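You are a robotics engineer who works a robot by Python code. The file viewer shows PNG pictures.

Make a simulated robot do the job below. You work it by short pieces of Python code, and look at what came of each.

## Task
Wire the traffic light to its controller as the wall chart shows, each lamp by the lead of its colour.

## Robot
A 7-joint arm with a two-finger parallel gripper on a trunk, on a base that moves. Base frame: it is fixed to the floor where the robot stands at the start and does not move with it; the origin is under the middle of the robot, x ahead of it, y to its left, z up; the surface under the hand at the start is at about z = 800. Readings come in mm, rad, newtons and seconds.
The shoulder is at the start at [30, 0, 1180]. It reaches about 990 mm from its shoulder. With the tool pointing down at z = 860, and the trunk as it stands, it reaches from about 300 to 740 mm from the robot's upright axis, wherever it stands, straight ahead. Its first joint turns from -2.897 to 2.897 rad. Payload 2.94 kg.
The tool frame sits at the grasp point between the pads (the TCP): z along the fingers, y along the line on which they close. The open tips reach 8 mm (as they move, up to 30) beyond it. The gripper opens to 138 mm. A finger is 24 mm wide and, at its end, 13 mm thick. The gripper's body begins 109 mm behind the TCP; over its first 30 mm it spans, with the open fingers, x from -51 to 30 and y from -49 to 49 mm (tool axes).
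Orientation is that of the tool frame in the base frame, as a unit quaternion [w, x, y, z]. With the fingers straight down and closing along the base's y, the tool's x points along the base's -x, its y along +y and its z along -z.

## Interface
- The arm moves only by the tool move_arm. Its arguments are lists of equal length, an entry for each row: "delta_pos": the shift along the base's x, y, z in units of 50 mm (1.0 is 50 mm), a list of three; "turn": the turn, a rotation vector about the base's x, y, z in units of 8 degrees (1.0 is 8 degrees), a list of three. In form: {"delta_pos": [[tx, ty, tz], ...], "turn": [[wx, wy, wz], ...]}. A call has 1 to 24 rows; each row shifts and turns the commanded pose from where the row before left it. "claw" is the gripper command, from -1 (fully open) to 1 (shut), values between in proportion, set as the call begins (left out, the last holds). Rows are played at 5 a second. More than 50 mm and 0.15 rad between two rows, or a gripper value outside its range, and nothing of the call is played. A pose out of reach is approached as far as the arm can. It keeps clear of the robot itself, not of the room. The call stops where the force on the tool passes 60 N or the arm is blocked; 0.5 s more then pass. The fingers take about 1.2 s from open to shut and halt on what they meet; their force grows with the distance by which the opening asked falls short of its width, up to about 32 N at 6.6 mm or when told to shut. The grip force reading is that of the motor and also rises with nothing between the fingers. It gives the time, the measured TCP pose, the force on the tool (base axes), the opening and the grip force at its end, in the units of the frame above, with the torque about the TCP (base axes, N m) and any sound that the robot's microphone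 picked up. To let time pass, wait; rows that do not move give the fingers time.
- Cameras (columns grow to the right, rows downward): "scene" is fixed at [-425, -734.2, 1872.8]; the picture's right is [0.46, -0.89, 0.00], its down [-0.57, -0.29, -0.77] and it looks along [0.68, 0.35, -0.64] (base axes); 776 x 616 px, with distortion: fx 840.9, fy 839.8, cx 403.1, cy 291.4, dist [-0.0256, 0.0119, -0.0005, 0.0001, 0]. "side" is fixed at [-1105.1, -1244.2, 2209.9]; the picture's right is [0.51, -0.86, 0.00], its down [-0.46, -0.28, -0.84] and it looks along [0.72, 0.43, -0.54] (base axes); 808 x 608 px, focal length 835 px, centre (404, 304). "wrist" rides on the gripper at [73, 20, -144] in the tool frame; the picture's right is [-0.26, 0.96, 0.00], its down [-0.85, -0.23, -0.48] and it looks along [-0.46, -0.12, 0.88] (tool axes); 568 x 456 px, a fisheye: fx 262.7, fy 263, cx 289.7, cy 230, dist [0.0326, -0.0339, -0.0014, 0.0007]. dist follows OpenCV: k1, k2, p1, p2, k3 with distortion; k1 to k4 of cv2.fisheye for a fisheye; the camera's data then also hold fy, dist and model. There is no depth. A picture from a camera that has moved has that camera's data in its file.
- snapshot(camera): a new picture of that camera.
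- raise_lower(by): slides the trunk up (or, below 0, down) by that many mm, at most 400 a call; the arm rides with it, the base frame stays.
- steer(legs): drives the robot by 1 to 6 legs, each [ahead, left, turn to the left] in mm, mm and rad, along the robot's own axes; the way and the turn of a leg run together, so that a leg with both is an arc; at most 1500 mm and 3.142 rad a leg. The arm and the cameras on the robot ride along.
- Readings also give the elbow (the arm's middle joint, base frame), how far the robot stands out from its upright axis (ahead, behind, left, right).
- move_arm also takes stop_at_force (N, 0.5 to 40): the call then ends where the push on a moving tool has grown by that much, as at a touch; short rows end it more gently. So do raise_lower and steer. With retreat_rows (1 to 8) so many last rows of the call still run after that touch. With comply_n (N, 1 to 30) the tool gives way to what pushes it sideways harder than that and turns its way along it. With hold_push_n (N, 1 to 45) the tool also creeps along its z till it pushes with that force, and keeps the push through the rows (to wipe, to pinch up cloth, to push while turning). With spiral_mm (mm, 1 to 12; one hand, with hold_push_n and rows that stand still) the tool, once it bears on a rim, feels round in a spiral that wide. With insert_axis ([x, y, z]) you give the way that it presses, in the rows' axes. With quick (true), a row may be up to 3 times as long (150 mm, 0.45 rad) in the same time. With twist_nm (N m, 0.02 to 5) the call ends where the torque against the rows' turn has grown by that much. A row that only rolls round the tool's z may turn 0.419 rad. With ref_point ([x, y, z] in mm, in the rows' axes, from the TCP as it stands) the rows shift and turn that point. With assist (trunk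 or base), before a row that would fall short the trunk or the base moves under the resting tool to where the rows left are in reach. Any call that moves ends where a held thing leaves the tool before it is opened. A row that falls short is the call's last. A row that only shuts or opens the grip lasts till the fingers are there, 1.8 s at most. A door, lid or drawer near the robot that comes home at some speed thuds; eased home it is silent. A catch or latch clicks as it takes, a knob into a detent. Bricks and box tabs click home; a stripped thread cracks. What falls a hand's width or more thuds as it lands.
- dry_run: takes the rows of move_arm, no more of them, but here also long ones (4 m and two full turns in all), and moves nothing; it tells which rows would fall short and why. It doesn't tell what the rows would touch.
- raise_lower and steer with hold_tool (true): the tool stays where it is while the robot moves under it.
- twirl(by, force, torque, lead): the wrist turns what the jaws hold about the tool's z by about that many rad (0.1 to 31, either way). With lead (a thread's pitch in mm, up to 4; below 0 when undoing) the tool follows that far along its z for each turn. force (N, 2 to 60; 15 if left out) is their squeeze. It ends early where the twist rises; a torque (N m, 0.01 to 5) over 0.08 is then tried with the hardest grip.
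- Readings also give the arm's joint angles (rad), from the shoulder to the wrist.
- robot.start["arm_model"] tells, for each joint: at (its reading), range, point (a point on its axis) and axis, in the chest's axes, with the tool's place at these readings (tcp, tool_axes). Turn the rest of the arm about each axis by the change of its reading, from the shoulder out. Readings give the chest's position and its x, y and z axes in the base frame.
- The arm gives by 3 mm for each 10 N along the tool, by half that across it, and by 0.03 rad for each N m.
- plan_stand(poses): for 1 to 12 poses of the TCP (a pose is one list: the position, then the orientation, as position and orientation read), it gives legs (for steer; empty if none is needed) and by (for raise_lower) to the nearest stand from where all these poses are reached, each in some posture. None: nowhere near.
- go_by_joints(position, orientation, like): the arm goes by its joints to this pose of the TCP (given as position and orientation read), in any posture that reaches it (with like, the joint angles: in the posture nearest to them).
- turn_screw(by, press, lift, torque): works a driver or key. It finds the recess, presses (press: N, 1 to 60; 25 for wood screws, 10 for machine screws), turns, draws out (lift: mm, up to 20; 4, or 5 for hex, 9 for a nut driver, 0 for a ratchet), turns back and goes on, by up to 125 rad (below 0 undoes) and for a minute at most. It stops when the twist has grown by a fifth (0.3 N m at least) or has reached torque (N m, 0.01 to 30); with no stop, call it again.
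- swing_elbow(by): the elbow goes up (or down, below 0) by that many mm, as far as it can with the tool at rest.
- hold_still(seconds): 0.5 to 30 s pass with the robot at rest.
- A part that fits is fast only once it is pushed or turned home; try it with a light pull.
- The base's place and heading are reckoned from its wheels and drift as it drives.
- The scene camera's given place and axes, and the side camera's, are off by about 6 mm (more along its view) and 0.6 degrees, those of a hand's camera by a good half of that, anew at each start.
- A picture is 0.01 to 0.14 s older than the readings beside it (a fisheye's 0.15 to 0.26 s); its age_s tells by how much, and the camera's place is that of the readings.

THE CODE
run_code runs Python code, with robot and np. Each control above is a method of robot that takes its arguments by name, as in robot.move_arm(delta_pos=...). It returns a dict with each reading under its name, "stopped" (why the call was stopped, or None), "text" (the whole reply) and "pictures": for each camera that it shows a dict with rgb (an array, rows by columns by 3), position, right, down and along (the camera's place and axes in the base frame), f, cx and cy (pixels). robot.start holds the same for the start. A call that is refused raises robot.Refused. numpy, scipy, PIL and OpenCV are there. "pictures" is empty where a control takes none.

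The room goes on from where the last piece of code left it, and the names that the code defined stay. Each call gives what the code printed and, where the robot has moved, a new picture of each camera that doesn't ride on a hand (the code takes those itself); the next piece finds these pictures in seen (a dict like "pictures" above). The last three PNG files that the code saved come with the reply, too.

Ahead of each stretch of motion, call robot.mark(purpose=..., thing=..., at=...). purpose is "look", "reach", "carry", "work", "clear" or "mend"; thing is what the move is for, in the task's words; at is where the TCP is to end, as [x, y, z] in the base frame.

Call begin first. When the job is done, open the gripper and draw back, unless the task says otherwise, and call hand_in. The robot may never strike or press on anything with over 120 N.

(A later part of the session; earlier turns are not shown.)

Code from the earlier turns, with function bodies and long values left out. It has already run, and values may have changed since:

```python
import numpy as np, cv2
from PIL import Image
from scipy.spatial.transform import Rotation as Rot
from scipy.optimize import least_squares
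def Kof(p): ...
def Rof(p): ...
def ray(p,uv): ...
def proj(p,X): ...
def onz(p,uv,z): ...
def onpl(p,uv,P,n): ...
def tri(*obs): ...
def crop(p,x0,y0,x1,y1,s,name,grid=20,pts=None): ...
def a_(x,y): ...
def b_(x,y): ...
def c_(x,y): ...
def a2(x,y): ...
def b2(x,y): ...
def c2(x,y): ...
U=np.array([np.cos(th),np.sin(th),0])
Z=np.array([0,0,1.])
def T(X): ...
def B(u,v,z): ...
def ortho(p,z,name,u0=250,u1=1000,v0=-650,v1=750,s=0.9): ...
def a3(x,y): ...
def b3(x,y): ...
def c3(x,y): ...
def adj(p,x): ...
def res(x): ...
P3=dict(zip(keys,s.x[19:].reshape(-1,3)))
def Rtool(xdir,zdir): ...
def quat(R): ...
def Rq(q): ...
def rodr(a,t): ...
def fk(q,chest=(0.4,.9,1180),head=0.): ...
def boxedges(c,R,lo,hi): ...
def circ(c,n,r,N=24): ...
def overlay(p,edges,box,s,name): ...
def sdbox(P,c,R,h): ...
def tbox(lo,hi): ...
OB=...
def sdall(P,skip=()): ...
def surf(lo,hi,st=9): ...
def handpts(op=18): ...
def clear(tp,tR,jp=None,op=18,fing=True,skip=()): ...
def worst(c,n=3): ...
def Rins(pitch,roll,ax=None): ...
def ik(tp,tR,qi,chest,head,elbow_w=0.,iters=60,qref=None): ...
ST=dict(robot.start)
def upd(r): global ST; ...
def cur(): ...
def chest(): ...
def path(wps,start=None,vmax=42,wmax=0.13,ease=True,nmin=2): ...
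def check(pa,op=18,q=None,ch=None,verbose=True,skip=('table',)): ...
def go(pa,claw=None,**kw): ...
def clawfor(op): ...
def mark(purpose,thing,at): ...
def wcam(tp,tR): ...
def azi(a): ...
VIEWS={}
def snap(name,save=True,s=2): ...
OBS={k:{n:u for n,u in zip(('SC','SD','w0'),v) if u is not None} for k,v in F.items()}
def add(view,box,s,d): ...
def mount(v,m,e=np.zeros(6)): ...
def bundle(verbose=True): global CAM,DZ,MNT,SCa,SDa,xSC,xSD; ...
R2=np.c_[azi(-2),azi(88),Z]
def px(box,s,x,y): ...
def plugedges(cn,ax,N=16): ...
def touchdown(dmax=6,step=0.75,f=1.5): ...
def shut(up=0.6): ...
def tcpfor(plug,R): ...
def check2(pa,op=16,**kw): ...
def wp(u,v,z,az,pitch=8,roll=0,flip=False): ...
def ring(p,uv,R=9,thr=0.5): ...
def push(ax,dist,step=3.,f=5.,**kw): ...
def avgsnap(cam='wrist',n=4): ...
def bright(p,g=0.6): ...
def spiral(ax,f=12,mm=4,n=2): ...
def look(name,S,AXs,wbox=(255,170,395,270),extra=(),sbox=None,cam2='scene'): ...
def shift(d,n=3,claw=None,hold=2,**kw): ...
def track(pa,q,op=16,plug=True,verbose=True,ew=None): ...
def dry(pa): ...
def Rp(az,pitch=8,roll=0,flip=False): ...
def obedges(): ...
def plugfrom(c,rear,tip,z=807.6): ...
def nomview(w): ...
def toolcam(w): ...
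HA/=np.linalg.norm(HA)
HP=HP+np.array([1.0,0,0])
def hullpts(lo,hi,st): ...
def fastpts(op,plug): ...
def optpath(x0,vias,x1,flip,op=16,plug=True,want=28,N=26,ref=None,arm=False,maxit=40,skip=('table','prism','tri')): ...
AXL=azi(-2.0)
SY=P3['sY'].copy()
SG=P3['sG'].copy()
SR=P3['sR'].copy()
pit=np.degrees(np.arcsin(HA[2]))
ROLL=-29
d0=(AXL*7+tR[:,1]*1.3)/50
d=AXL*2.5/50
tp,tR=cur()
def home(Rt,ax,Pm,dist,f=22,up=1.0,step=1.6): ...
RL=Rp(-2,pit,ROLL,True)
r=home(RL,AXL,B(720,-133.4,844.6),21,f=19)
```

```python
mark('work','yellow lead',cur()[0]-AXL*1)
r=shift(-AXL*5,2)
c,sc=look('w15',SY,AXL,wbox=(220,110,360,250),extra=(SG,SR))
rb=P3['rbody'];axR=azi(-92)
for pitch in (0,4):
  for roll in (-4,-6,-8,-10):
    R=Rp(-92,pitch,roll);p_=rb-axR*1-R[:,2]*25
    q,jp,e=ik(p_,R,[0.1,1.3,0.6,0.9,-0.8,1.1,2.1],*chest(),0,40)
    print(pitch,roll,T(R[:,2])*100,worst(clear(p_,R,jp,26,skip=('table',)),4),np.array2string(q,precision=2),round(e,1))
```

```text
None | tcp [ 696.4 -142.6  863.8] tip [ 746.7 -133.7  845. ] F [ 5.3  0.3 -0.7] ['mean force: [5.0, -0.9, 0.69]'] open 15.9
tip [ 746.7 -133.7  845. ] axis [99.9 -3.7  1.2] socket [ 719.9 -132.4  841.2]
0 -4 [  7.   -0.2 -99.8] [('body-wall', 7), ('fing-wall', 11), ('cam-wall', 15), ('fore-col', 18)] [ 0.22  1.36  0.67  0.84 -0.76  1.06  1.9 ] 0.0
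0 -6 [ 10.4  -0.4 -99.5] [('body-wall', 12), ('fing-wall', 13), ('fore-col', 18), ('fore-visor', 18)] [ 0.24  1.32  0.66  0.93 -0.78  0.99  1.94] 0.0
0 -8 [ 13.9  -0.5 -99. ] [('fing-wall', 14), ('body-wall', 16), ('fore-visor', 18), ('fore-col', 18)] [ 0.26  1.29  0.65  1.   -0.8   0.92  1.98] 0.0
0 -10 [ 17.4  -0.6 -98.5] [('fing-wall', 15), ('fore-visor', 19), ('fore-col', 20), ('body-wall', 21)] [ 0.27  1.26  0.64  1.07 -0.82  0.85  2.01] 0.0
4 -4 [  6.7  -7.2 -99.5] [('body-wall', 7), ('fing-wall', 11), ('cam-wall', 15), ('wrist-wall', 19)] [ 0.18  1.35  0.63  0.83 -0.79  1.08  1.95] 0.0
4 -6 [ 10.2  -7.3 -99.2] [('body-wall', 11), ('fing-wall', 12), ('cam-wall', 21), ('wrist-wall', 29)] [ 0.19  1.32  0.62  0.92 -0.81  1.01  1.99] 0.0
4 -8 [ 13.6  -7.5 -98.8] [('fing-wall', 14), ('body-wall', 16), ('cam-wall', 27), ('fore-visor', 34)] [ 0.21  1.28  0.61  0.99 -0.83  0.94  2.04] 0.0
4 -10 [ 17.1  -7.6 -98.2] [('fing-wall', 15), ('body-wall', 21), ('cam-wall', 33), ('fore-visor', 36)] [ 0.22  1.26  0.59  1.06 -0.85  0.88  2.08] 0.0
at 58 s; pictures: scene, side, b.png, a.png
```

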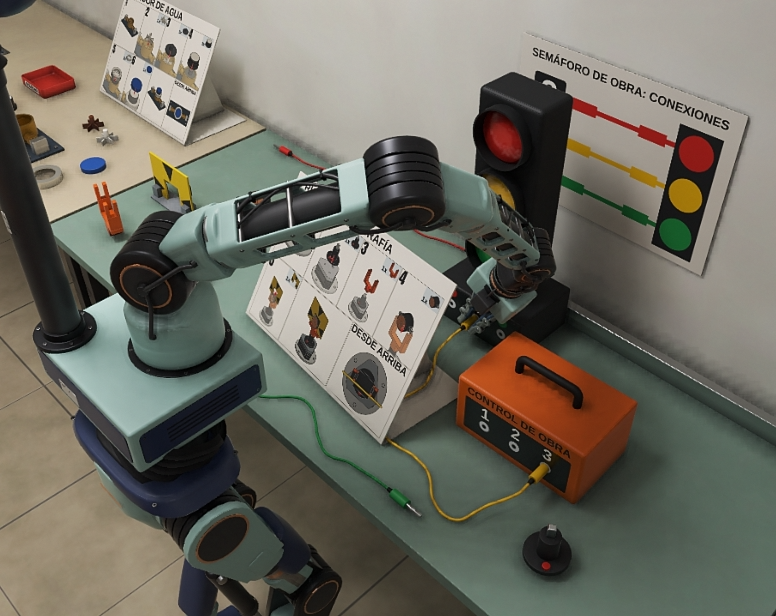

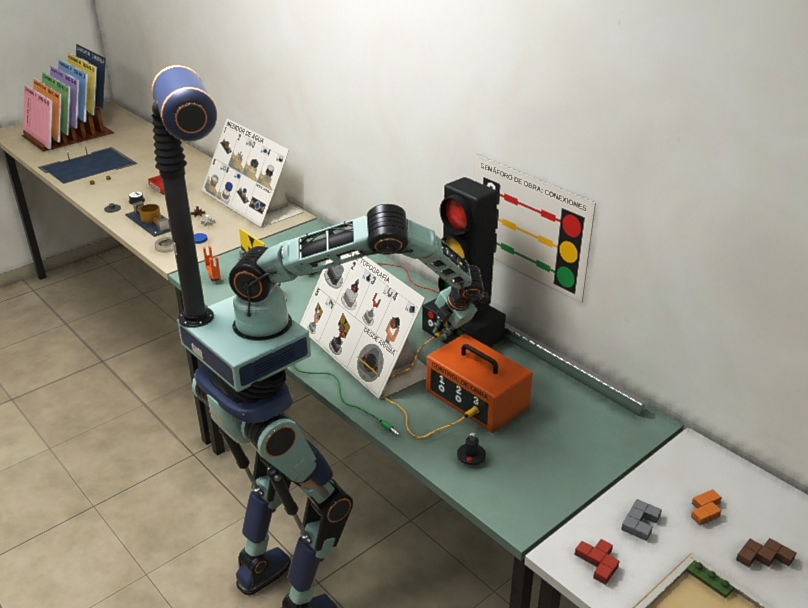

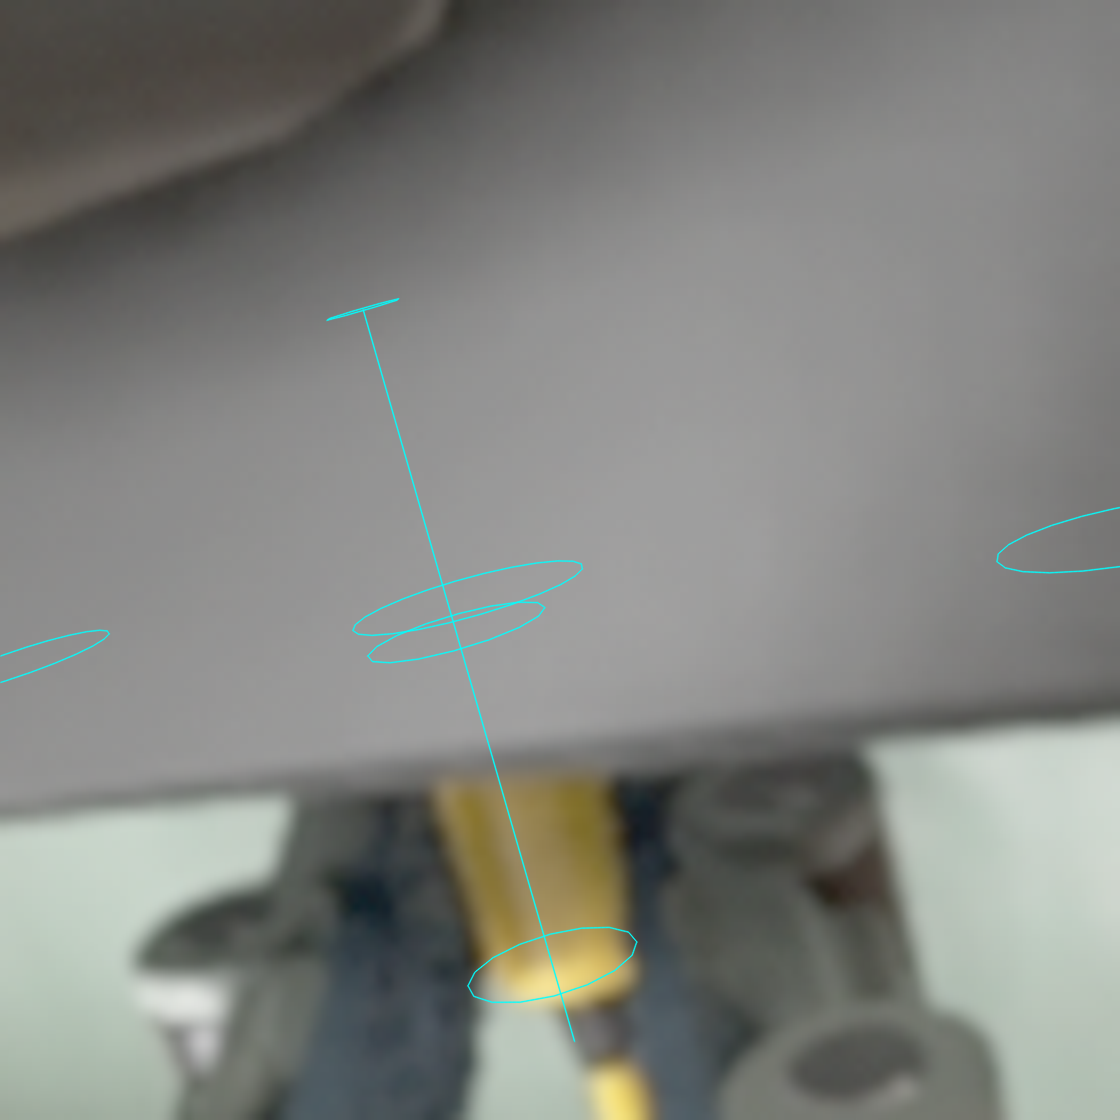

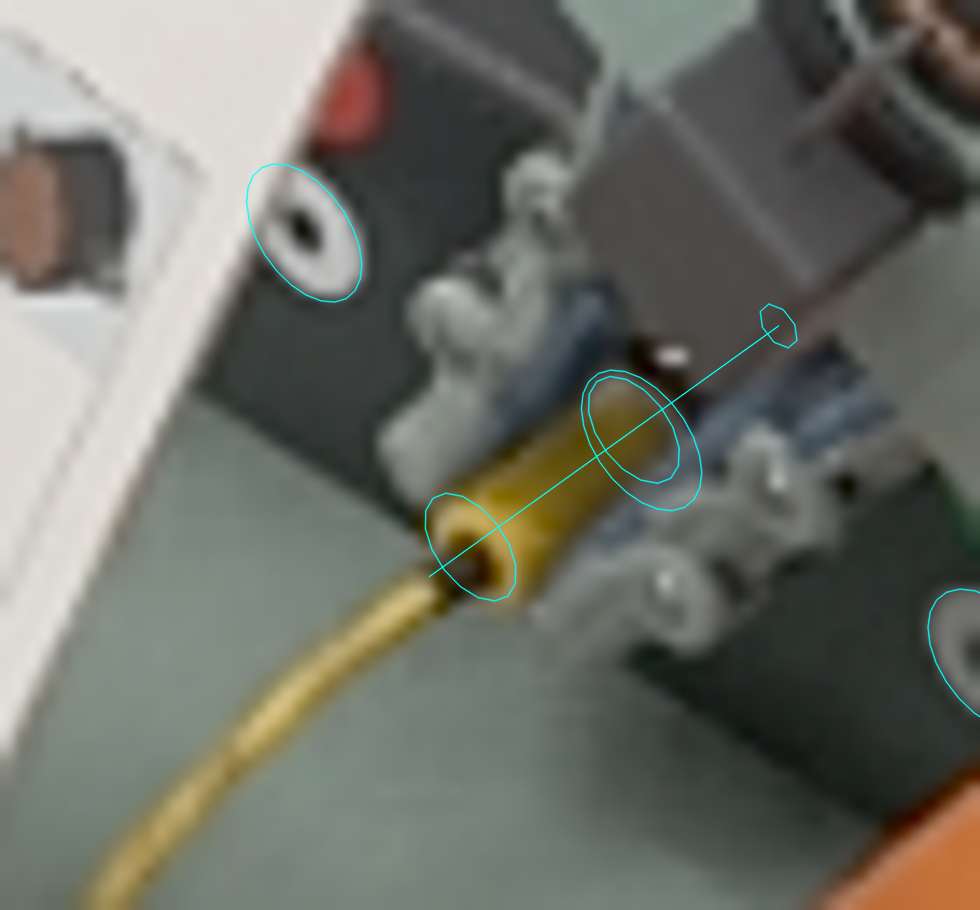

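```python
OBS['chartBL']={'w2':tuple(px((110,0),4,1192,763)),'w10':tuple(px((110,10),3,1150,246))}
X,e=tri((CAM['w2'],OBS['chartBL']['w2']),(CAM['w10'],OBS['chartBL']['w10']));print('chart BL',T(X),e)
OB['yplugL']=(B(720,-133.3,843)-AXL*24,R2,np.array([24,8.5,8.5]))
OB['yplugC']=tbox((478,-437,833),(528,-419,852))
def params(tp,tR,flip,guess,ref=None):
    ref=HP if ref is None else ref
    s=least_squares(lambda a:Rot.from_matrix(Rp(a[0],a[1],a[2],flip)@tR.T).as_rotvec(),guess).x
    return np.r_[T(tp+tR@ref),s]
tp,tR=cur();REF=np.array([0,0,23.])
p1=tp-tR[:,2]*30-AXL*8
x0=params(p1,tR,True,[-2,7,-29],REF)
RGr=Rp(-92,3,-6);TGr=rb-axR*1-RGr[:,2]*25
x1=params(TGr-RGr[:,2]*50-U*4,RGr,True,[88,-3,6],REF);print(x0,x1)
wps,vv=optpath(x0,[(648,-165,905,30,15,-27),(645,-120,905,65,25,-12),(680,-10,915,85,10,0),(800,45,915,88,-3,6)],x1,True,op=28,plug=False,want=30,ref=REF)
pa=path([(p1,tR)]+wps,vmax=38,wmax=.125);q,m=track(pa,np.array(ST['joint angles']),28,False);print(m);dry(pa)
```

```text
chart BL [948.8 -19.5 987.6] [0.4, 0.4]
[ 687.4 -145.6  869.9   -1.7    8.   -29. ] [895.1  22.3 858.9  88.   -3.    6. ]
cost 201.5351316664674 vias [[647.0, -165.0, 910.0, 42.0, 23.0, -23.0], [645.0, -139.0, 910.0, 75.0, 34.0, -9.0], [672.0, -23.0, 911.0, 83.0, 22.0, 2.0], [743.0, 28.0, 890.0, 80.0, 7.0, 11.0]]
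0 [ 696. -143.  864.] [('fing-yplugL', 1), ('fing-base', 9), ('cam-col', 22)] q [ 1.    1.05  0.64  1.63 -0.07  0.74  2.63] 
1 [ 687. -153.  883.] [('fing-yplugL', 10), ('fing-base', 17), ('fing-visor', 32)] q [ 1.04  1.    0.65  1.65 -0.06  0.78  2.62] 
2 [ 678. -160.  896.] [('fing-yplugL', 21), ('fing-base', 23), ('fing-ctl', 32)] q [ 1.07  0.99  0.68  1.65 -0.08  0.82  2.55] 
3 [ 671. -164.  905.] [('fing-base', 27), ('fing-ctl', 30), ('fing-yplugL', 30)] q [ 1.1   0.99  0.71  1.64 -0.11  0.87  2.45] 
4 [ 663. -168.  913.] [('fing-ctl', 29), ('fing-base', 33), ('cam-col', 34)] q [ 1.13  0.99  0.74  1.64 -0.14  0.92  2.35] 
5 [ 657. -172.  920.] [('fing-ctl', 29), ('cam-col', 33), ('body-card', 34)] q [ 1.16  1.    0.77  1.62 -0.17  0.96  2.24] 
6 [ 651. -175.  926.] [('body-card', 29), ('fing-ctl', 29), ('cam-visor', 33)] q [ 1.18  1.01  0.8   1.61 -0.2   1.01  2.14] 
7 [ 646. -177.  930.] [('body-card', 29), ('fing-ctl', 30), ('cam-visor', 30)] q [ 1.21  1.02  0.84  1.61 -0.23  1.04  2.03] 
8 [ 643. -179.  932.] [('cam-visor', 30), ('body-card', 31), ('fing-ctl', 31)] q [ 1.23  1.04  0.87  1.6  -0.26  1.07  1.92] 
9 [ 641. -178.  932.] [('cam-visor', 30), ('body-card', 33), ('fing-ctl', 34)] q [ 1.25  1.07  0.9   1.59 -0.28  1.08  1.82] 
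10 [ 641. -175.  931.] [('cam-visor', 30), ('body-card', 34), ('fing-ctl', 38)] q [ 1.27  1.09  0.93  1.59 -0.31  1.1   1.71] 
11 [ 642. -166.  930.] [('cam-visor', 29), ('body-card', 32), ('fing-gusset', 46)] q [ 1.27  1.11  0.96  1.6  -0.34  1.1   1.62] 
12 [ 645. -147.  929.] [('cam-visor', 30), ('body-card', 30), ('fing-yplugL', 44)] q [ 1.26  1.12  0.99  1.63 -0.37  1.07  1.56] 
13 [ 651. -112.  930.] [('body-card', 29), ('cam-visor', 31), ('body-visor', 34)] q [ 1.23  1.08  1.01  1.73 -0.41  0.98  1.56] 
14 [659. -75. 932.] [('body-card', 29), ('body-visor', 30), ('cam-visor', 31)] q [ 1.16  1.01  1.01  1.82 -0.45  0.87  1.63] 
15 [668. -39. 933.] [('body-card', 28), ('body-visor', 28), ('fing-base', 32)] q [ 1.07  0.92  0.99  1.91 -0.5   0.74  1.75] 
16 [682.  -7. 930.] [('body-visor', 28), ('body-card', 28), ('fing-base', 31)] q [ 0.91  0.82  0.91  1.98 -0.57  0.59  1.92] 
17 [704.  16. 922.] [('body-card', 36), ('body-visor', 37), ('fing-base', 43)] q [ 0.7   0.74  0.77  1.98 -0.65  0.49  2.13] 
18 [738.  27. 912.] [('body-visor', 44), ('body-col', 49), ('fing-base', 52)] q [ 0.49  0.76  0.63  1.89 -0.72  0.5   2.27] 
19 [775.  29. 904.] [('body-col', 44), ('body-visor', 53), ('fing-base', 54)] q [ 0.4   0.83  0.59  1.74 -0.74  0.59  2.28] 
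20 [812.  29. 897.] [('body-col', 51), ('fore-visor', 51), ('fore-col', 53)] q [ 0.35  0.93  0.59  1.55 -0.75  0.71  2.22] 
21 [848.  27. 890.] [('fore-col', 42), ('fore-visor', 43), ('fing-base', 52)] q [ 0.3   1.04  0.6   1.34 -0.74  0.84  2.13] 
22 [878.  25. 884.] [('fing-wall', 35), ('body-wall', 36), ('fore-col', 37)] q [ 0.25  1.14  0.6   1.13 -0.74  0.96  2.04] 
23 [893.  24. 882.] [('body-wall', 21), ('fing-wall', 21), ('cam-wall', 31)] q [ 0.22  1.19  0.61  1.02 -0.74  1.02  1.98] 
10.099762856108995
every row is in reach
at 58 s; pictures: scene, side
```

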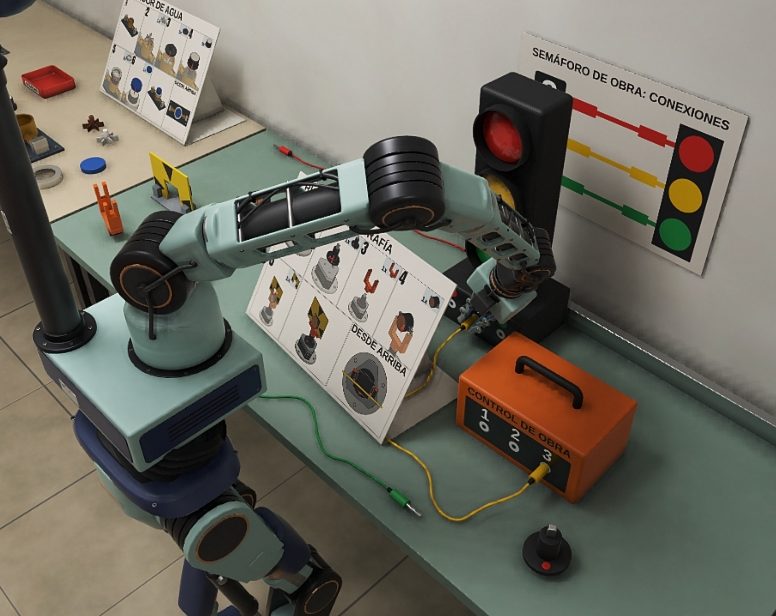

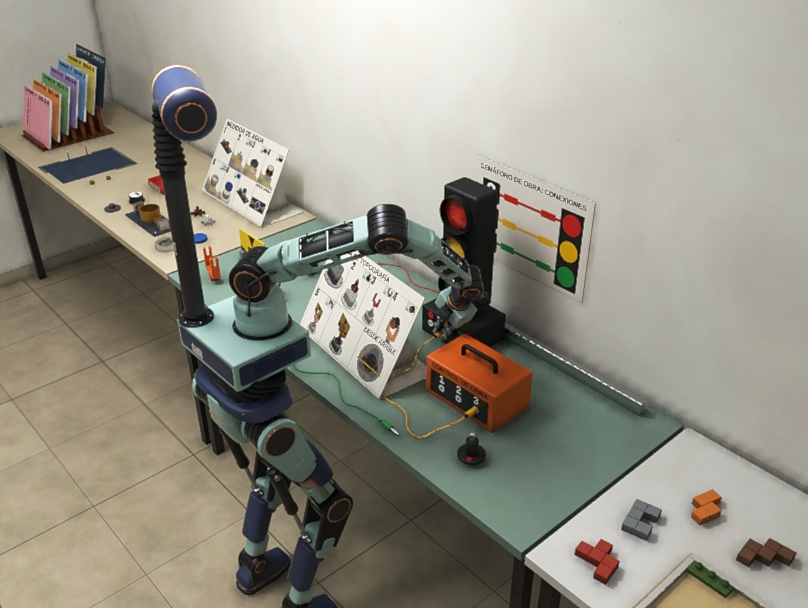

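```python
mark('clear','yellow lead',p1)
r=shift(AXL*2,1,claw=clawfor(28),hold=2)
tp,tR=cur()
pa=path([(p1,tR)]+wps,vmax=38,wmax=.125);q,m=track(pa,np.array(ST['joint angles']),28,False,verbose=1);print(m,len(pa['dp']))
if r['opening']>25 and m>6:
    mark('reach','red lead',pa['P'][-1]);r=go(pa)
    W16=avgsnap();VIEWS['w16']=W16;c=mount(W16,MNT)
    overlay(bright(c,.6),plugedges(rb,axR),(220,120,380,270),7,'a.png')
    Image.fromarray(bright(W16,.8)['rgb']).resize((1136,912),Image.BICUBIC).save('b.png')
```

```text
None | tcp [ 695.3 -143.9  864.4] tip [ 745.5 -135.   845.6] F [0.1 0.5 0. ] ['mean force: [-0.44, 0.38, -0.05]'] open 28.5
23 [893.  24. 882.] [('body-wall', 21), ('fing-wall', 21), ('cam-wall', 31)] q [ 0.22  1.2   0.61  1.01 -0.74  1.02  1.98] 
10.734567249181705 23
stopped None | T [891.4  24.2 881.4] err [-1.3  0.6 -0.3] rot [-0.3  0.2 -0. ] F [-0.2 -0.6 -0.4] open 28.5 0.0 q [0.208, 1.19, 0.588, 1.014, -0.724, 1.018, 1.979] chest [179.5, -26.8, 1180.3]
["joints allow a turn about the tool's z of: [1.571, -5.061]"]
at 64 s; pictures: scene, side, a.png, b.png
```

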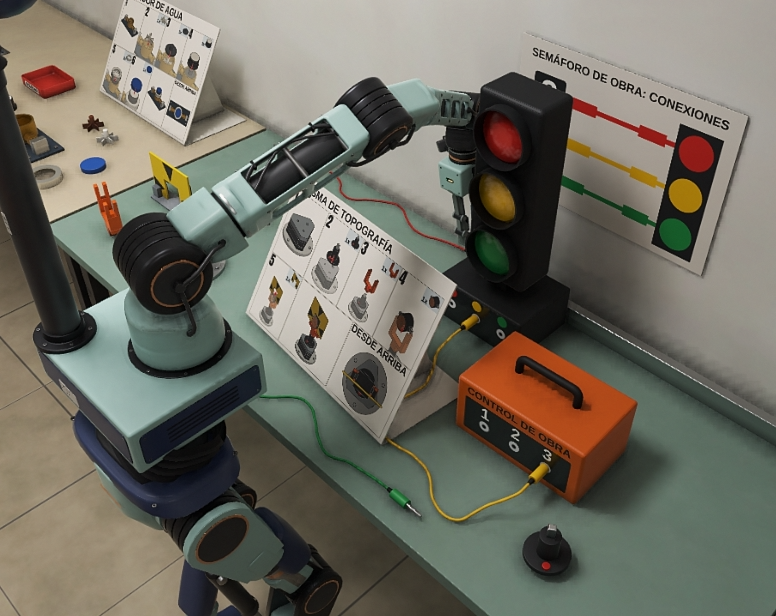

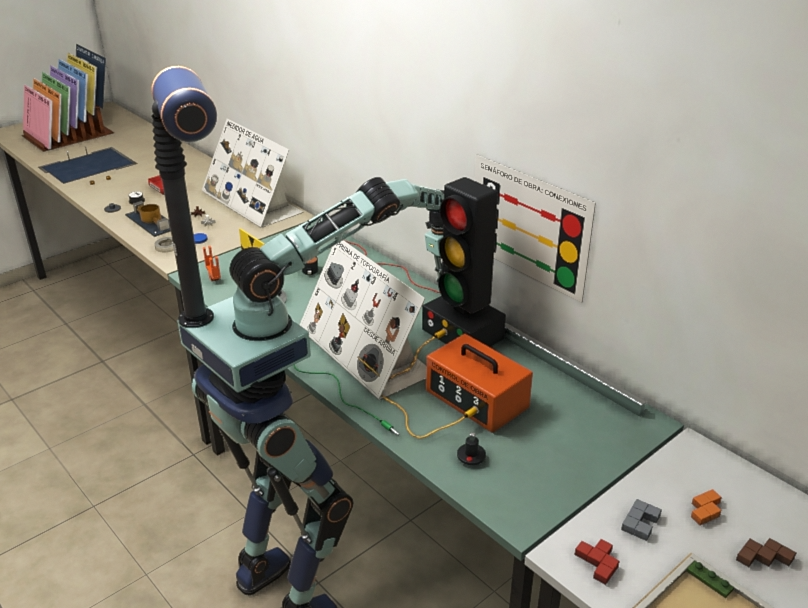

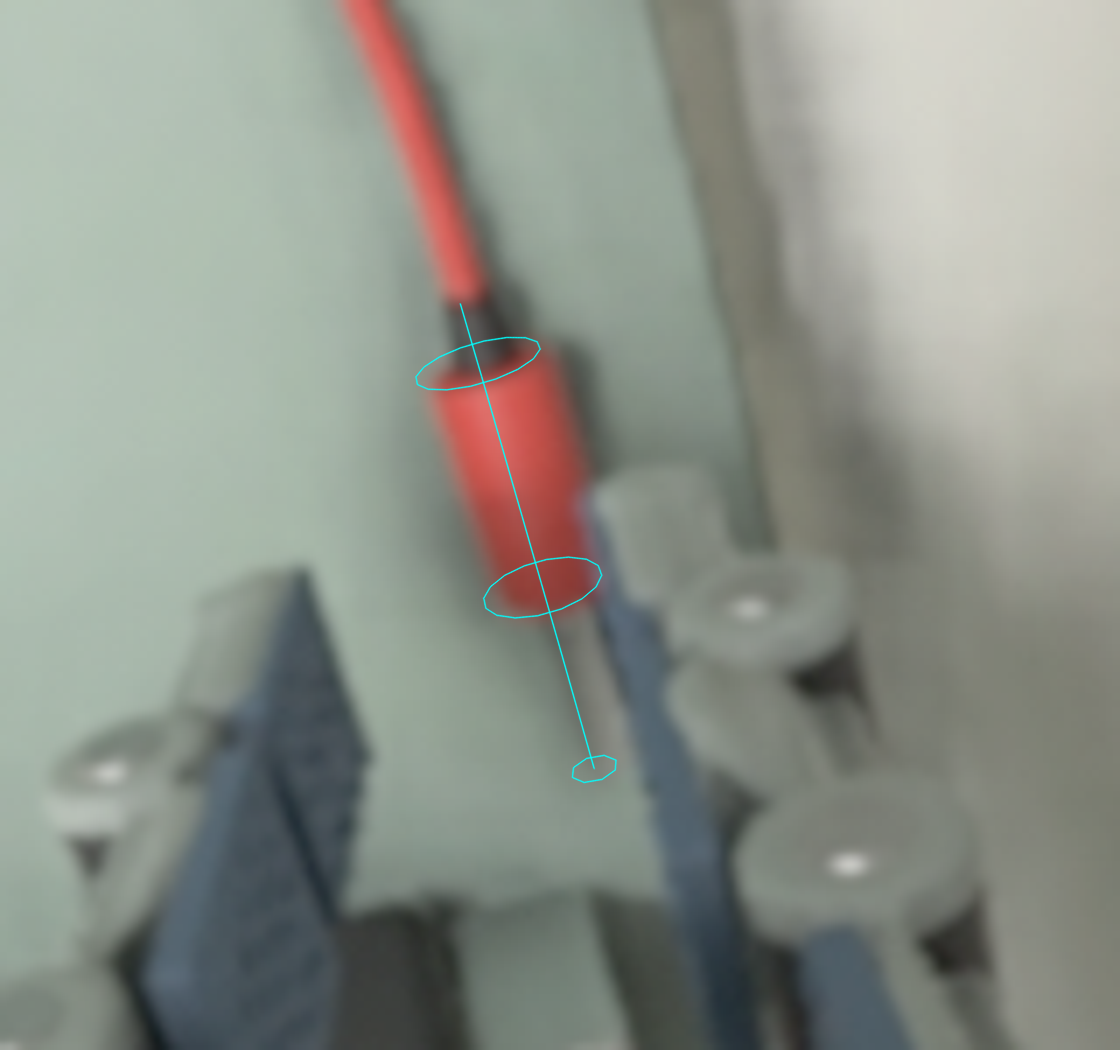

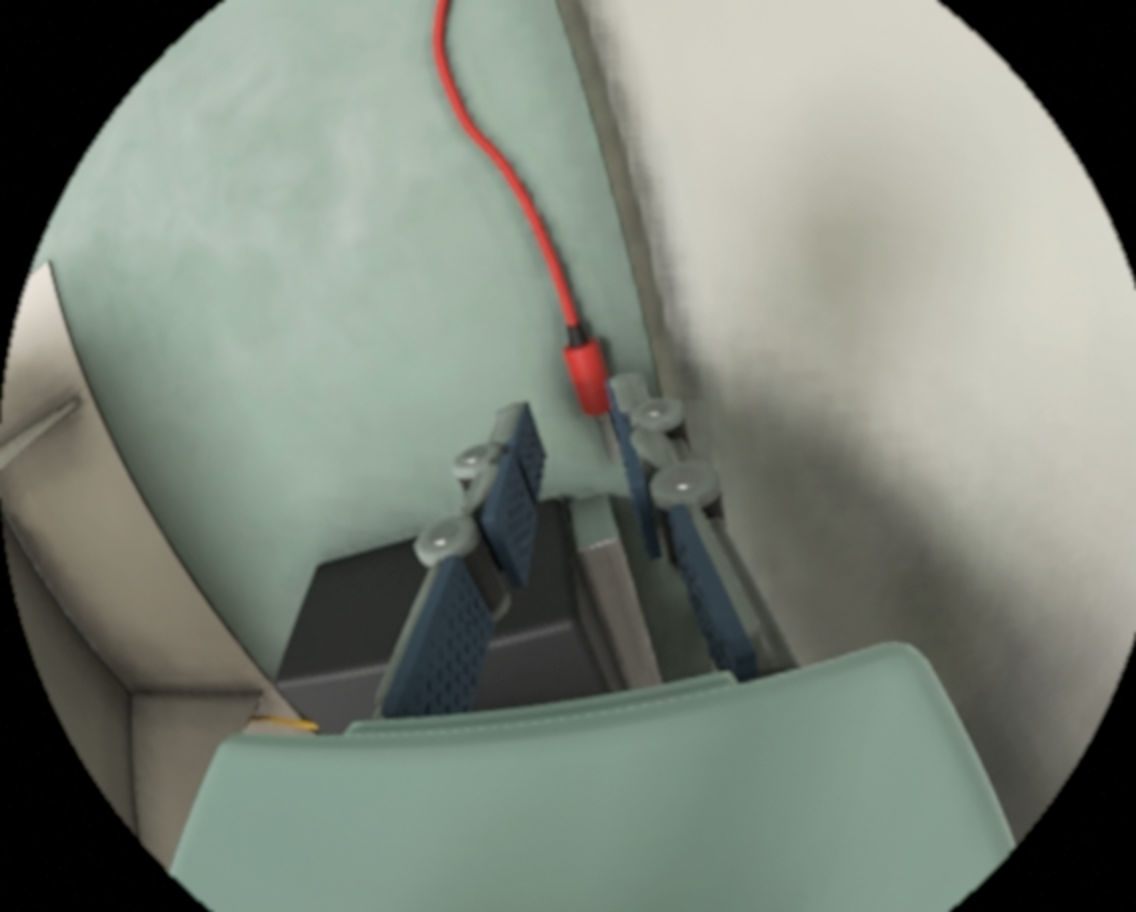

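```python
cen=onz(c,px((220,120),7,523,478),807.6);cen=cen-U*0.6;print(T(cen))
ax=axR;TG=cen-ax*1.5-RGr[:,2]*25.1;print(T(TG))
mark('reach','red lead',TG)
pa=path([(TG+Z*3-U*0.3,RGr)],vmax=18);q,m=track(pa,np.array(ST['joint angles']),26,False,verbose=1)
r=go(pa,claw=clawfor(25))
r=touchdown(7,0.7,2.5)
W17=avgsnap();overlay(bright(mount(W17,MNT),.6),plugedges(cen,axR),(220,140,380,290),7,'a.png')
```

```text
[905.2  17.9 807.6]
[902.7  20.8 832.5]
5 [902.  21. 836.] [('body-wall', 11), ('fing-wall', 12), ('cam-wall', 21)] q [ 0.18  1.31  0.57  0.9  -0.74  1.    1.95] 
stopped None | T [905.4  19.9 835. ] err [ 3.  -0.9 -0.5] rot [ 0.1 -0.2  0.1] F [-0.5  0.3  0.7] open 24.4 0.0 q [0.178, 1.307, 0.562, 0.89, -0.721, 0.995, 1.937] chest [179.8, -26.8, 1180.3]
["joints allow a turn about the tool's z of: [1.571, -5.061]"]
stopped in row 8: the force on the tool changed by as much as was asked; the commanded pose now lies on the row's line, as far along as the tool got [904.1  19.3 831.7] [-0.1  0.7  0.9]
at 68 s; pictures: scene, side, a.png
```

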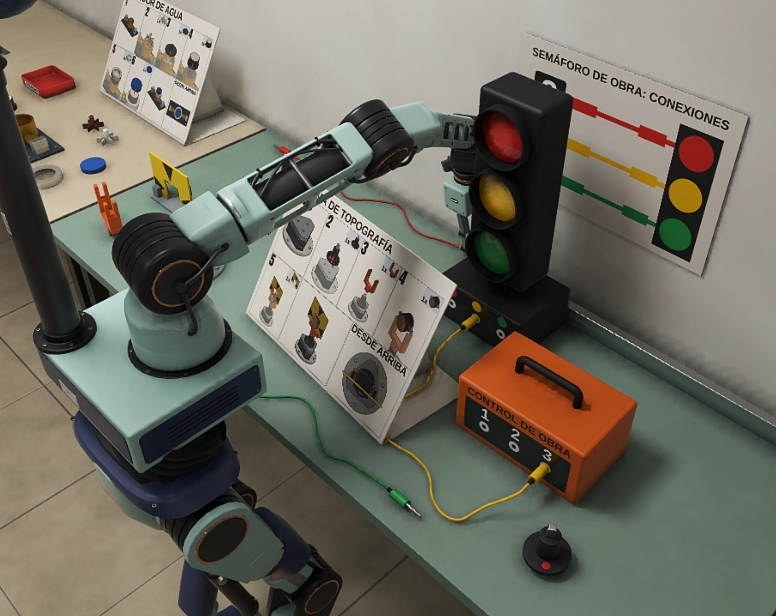

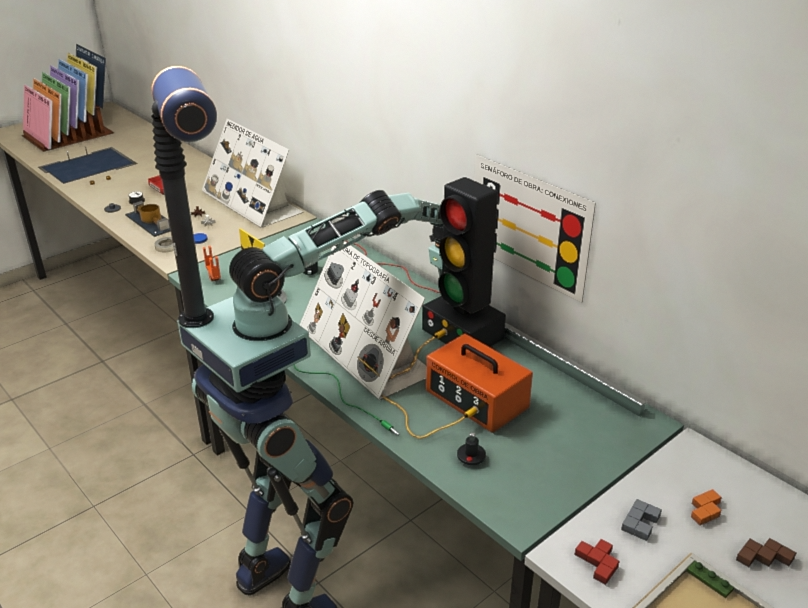

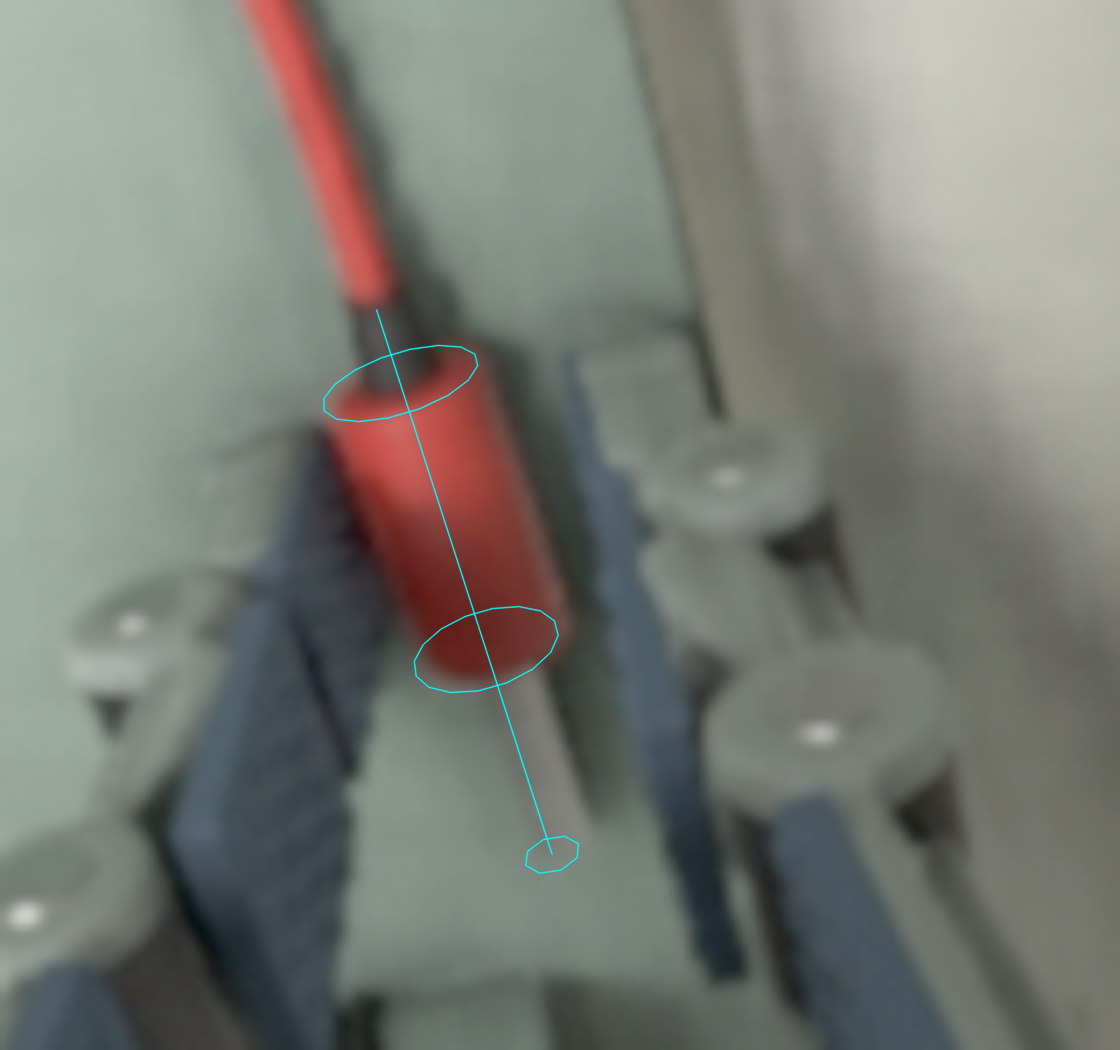

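```python
r=shift(-U*2.3,1,claw=1,hold=3);print(r['grip_force'])
W18=avgsnap();VIEWS['w18']=W18;tp,tR=cur()
HP=tR.T@(cen-tp);HP[1]=0;HA=tR.T@ax;HA[1]=0;HA/=np.linalg.norm(HA);print(HP,np.array2string(HA,precision=3))
overlay(bright(toolcam(W18),.6),plugedges(HP,HA),(220,150,360,290),7,'a.png')
```

```text
None | tcp [902.   19.7 832.9] tip [906.7  64.6 802.6] F [0.1 0.4 0.1] ['mean force: [-0.07, 0.02, -0.04]'] open 16.4
32.0
[-0.4  0.  25.6] [-0.999  0.     0.049]
at 69 s; pictures: scene, side, a.png
```

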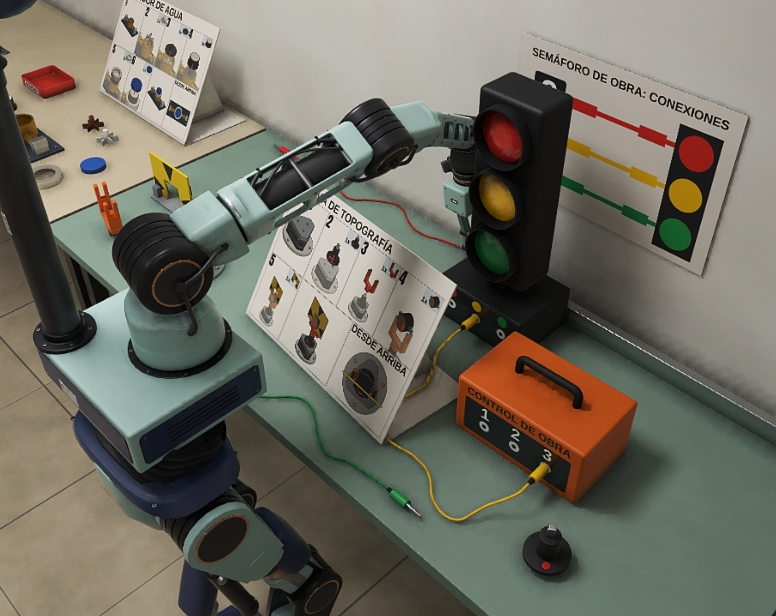

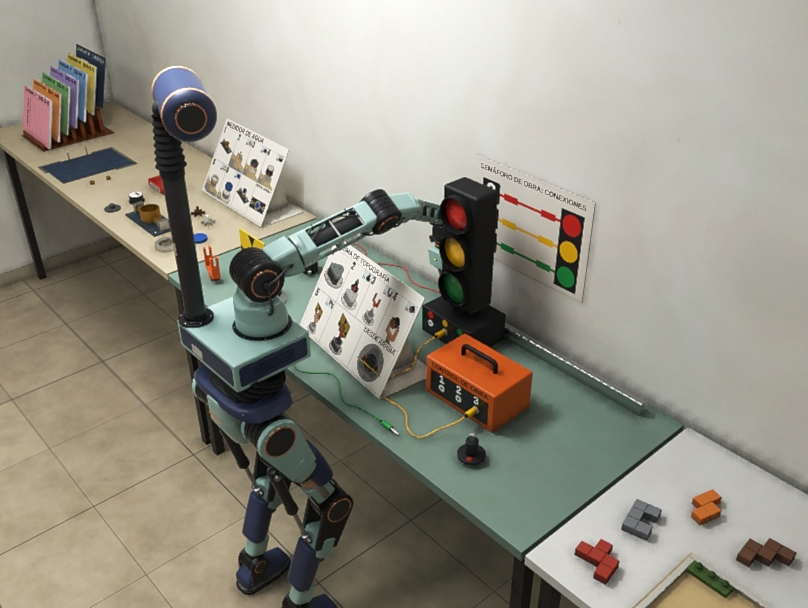

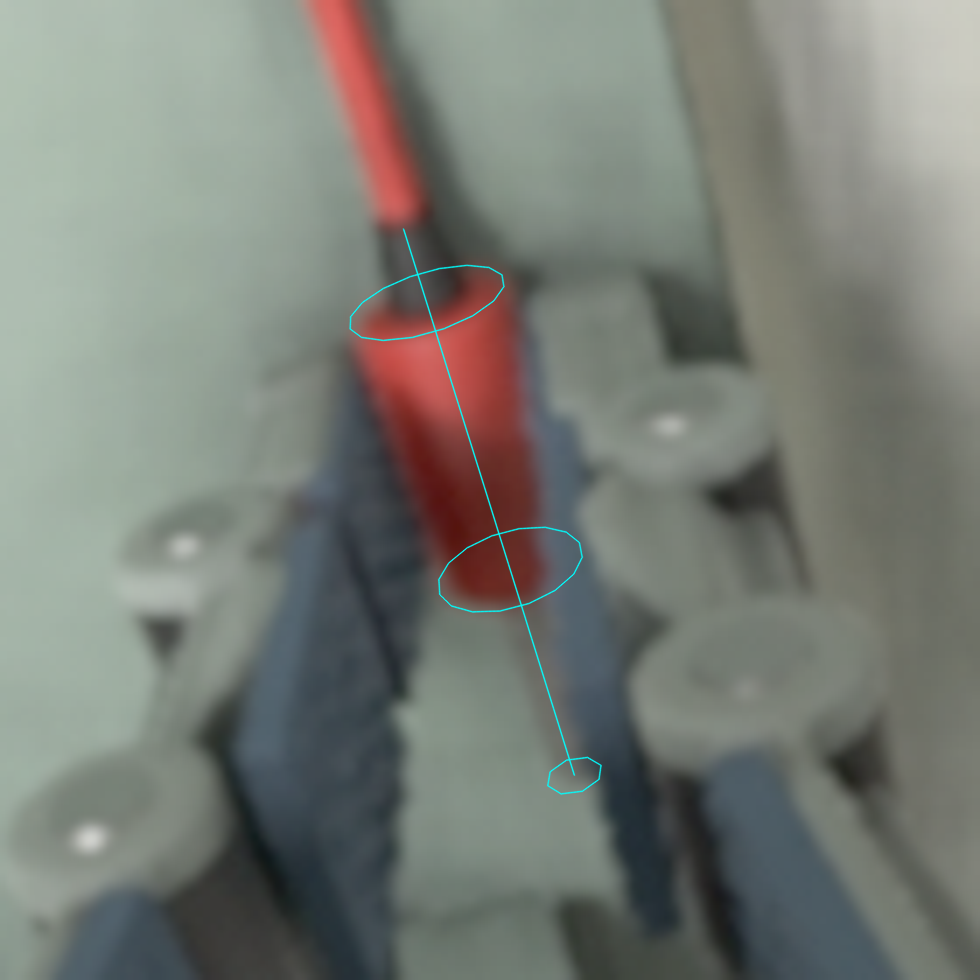

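```python
HP[2]=25.3;HP[0]=0;pit=np.degrees(np.arcsin(HA[2]))
pa=path([wp(880,30,850,-92,4,-6),wp(790,38,920,-95,6,-5),wp(703,20,962,-98,6),wp(648,-90,980,-96,4),wp(628,-232,987,-93,0),wp(545,-272,978,-82,0),wp(458,-283,940,-52,3),wp(443,-318,875,-22,3)],vmax=44,wmax=.135)
q,m=track(pa,np.array(ST['joint angles']),16,True);print(m,len(pa['dp']));dry(pa)
```

```text
0 [902.  20. 833.] [('body-wall', 12), ('fing-wall', 17), ('cam-wall', 22)] q [ 0.18  1.3   0.56  0.91 -0.72  0.98  1.94] 
1 [892.  26. 854.] [('body-wall', 22), ('fing-wall', 28), ('cam-wall', 32)] q [ 0.19  1.23  0.56  1.   -0.72  0.98  1.98] 
2 [868.  34. 886.] [('plug-base', 28), ('body-wall', 45), ('fing-wall', 52)] q [ 0.2   1.11  0.56  1.16 -0.72  0.96  2.05] 
3 [835.  38. 914.] [('plug-base', 32), ('fing-base', 65), ('plug-col', 66)] q [ 0.23  0.99  0.56  1.32 -0.71  0.94  2.13] 
4 [799.  41. 938.] [('plug-base', 42), ('plug-col', 67), ('fing-base', 70)] q [ 0.25  0.87  0.57  1.48 -0.7   0.92  2.2 ] 
5 [762.  39. 960.] [('plug-base', 57), ('plug-col', 64), ('body-col', 73)] q [ 0.29  0.77  0.59  1.61 -0.66  0.93  2.22] 
6 [722.  30. 980.] [('plug-visor', 67), ('body-col', 67), ('plug-base', 71)] q [ 0.35  0.68  0.62  1.72 -0.61  0.94  2.22] 
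7 [693.  15. 991.] [('body-card', 62), ('body-visor', 63), ('fing-card', 63)] q [ 0.42  0.61  0.65  1.8  -0.57  0.94  2.18] 
8 [671. -20. 998.] [('body-visor', 44), ('fing-card', 45), ('body-col', 53)] q [ 0.54  0.55  0.67  1.89 -0.54  0.9   2.08] 
9 [ 654.  -65. 1003.] [('fing-card', 34), ('body-visor', 35), ('fing-visor', 47)] q [ 0.67  0.51  0.68  1.93 -0.51  0.88  1.95] 
10 [ 645. -108. 1007.] [('fing-card', 30), ('body-visor', 40), ('wrist-visor', 48)] q [ 0.78  0.5   0.69  1.93 -0.49  0.87  1.82] 
11 [ 640. -155. 1010.] [('fing-card', 32), ('body-visor', 44), ('cam-visor', 49)] q [ 0.88  0.52  0.69  1.89 -0.47  0.89  1.67] 
12 [ 635. -200. 1012.] [('fing-card', 33), ('body-visor', 49), ('cam-visor', 52)] q [ 0.97  0.56  0.69  1.83 -0.46  0.92  1.54] 
13 [ 628. -233. 1012.] [('fing-card', 30), ('plug-handle', 42), ('cam-visor', 61)] q [ 1.04  0.59  0.69  1.78 -0.45  0.94  1.43] 
14 [ 594. -256. 1010.] [('plug-handle', 26), ('fing-card', 28), ('fing-handle', 47)] q [ 1.15  0.56  0.72  1.84 -0.46  0.91  1.28] 
15 [ 549. -271. 1004.] [('fing-card', 39), ('plug-card', 41), ('fing-handle', 42)] q [ 1.28  0.52  0.75  1.94 -0.46  0.86  1.12] 
16 [ 521. -275.  998.] [('fing-card', 39), ('plug-card', 41), ('body-card', 48)] q [ 1.37  0.49  0.78  2.02 -0.48  0.81  0.97] 
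17 [ 494. -277.  989.] [('fing-card', 42), ('fing-ctl', 48), ('plug-card', 48)] q [ 1.45  0.46  0.8   2.1  -0.5   0.75  0.83] 
18 [ 472. -279.  979.] [('fing-card', 47), ('fing-ctl', 49), ('plug-ctl', 50)] q [ 1.53  0.46  0.82  2.16 -0.54  0.69  0.69] 
19 [ 459. -281.  967.] [('plug-ctl', 50), ('fing-ctl', 52), ('fing-card', 53)] q [ 1.57  0.47  0.83  2.2  -0.6   0.65  0.58] 
20 [ 452. -286.  955.] [('plug-ctl', 46), ('fing-ctl', 53), ('fing-card', 58)] q [ 1.59  0.51  0.83  2.21 -0.66  0.62  0.48] 
21 [ 447. -294.  940.] [('plug-ctl', 44), ('fing-ctl', 58), ('fing-card', 65)] q [ 1.61  0.56  0.82  2.2  -0.72  0.61  0.38] 
22 [ 443. -304.  923.] [('plug-ctl', 45), ('fing-ctl', 57), ('fing-card', 74)] q [ 1.62  0.62  0.81  2.19 -0.8   0.59  0.27] 
23 [ 442. -313.  908.] [('plug-ctl', 44), ('fing-ctl', 58), ('fing-card', 82)] q [ 1.62  0.68  0.79  2.16 -0.85  0.59  0.19] 
24 [ 442. -318.  900.] [('plug-ctl', 43), ('fing-ctl', 60), ('fing-yplugC', 85)] q [ 1.62  0.7   0.78  2.15 -0.88  0.59  0.15] 
21.826001747573613 24
every row is in reach
at 69 s; pictures: scene, side
```

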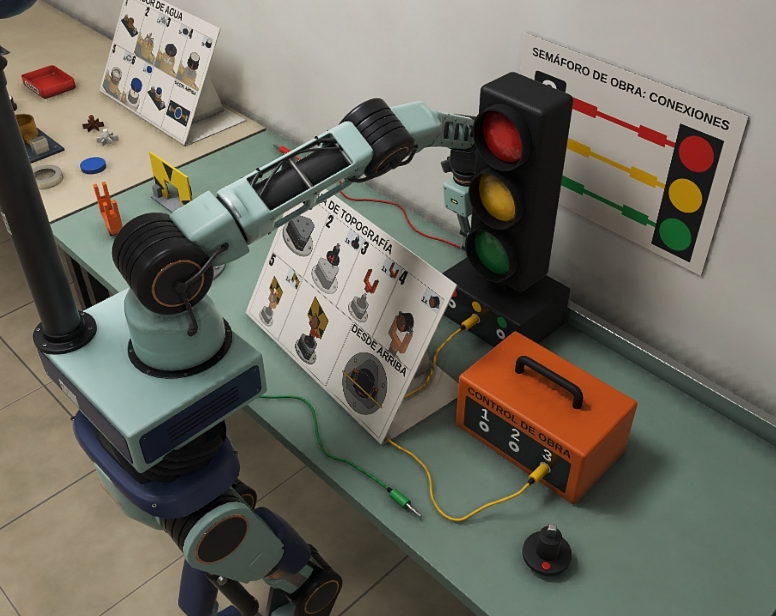

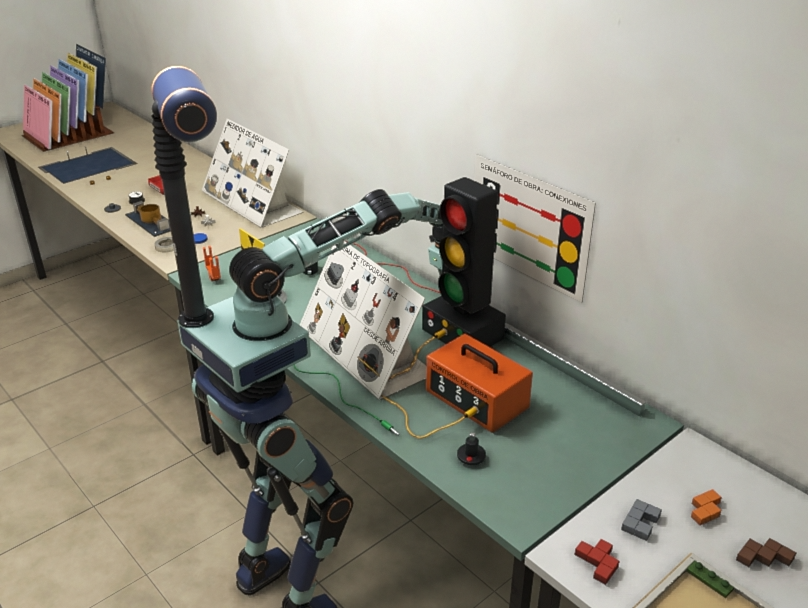

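```python
mark('carry','red lead',pa['P'][-1]);r=go(pa)
W19=avgsnap();VIEWS['w19']=W19
Image.fromarray(bright(W19,.8)['rgb']).resize((1136,912),Image.BICUBIC).save('b.png')
overlay(bright(toolcam(W19),.6),plugedges(HP,HA),(220,150,360,290),7,'a.png')
```

```text
stopped None | T [ 443.1 -316.7  897.6] err [ 1.4  0.8 -2.7] rot [ 0.  -0.  -0.2] F [ 0.3  0.3 -1.6] open 16.4 31.8 q [1.611, 0.7, 0.77, 2.15, -0.871, 0.581, 0.143] chest [179.7, -26.6, 1180.2]
["joints allow a turn about the tool's z of: [4.538, -3.491]"]
at 74 s; pictures: scene, side, b.png, a.png
```

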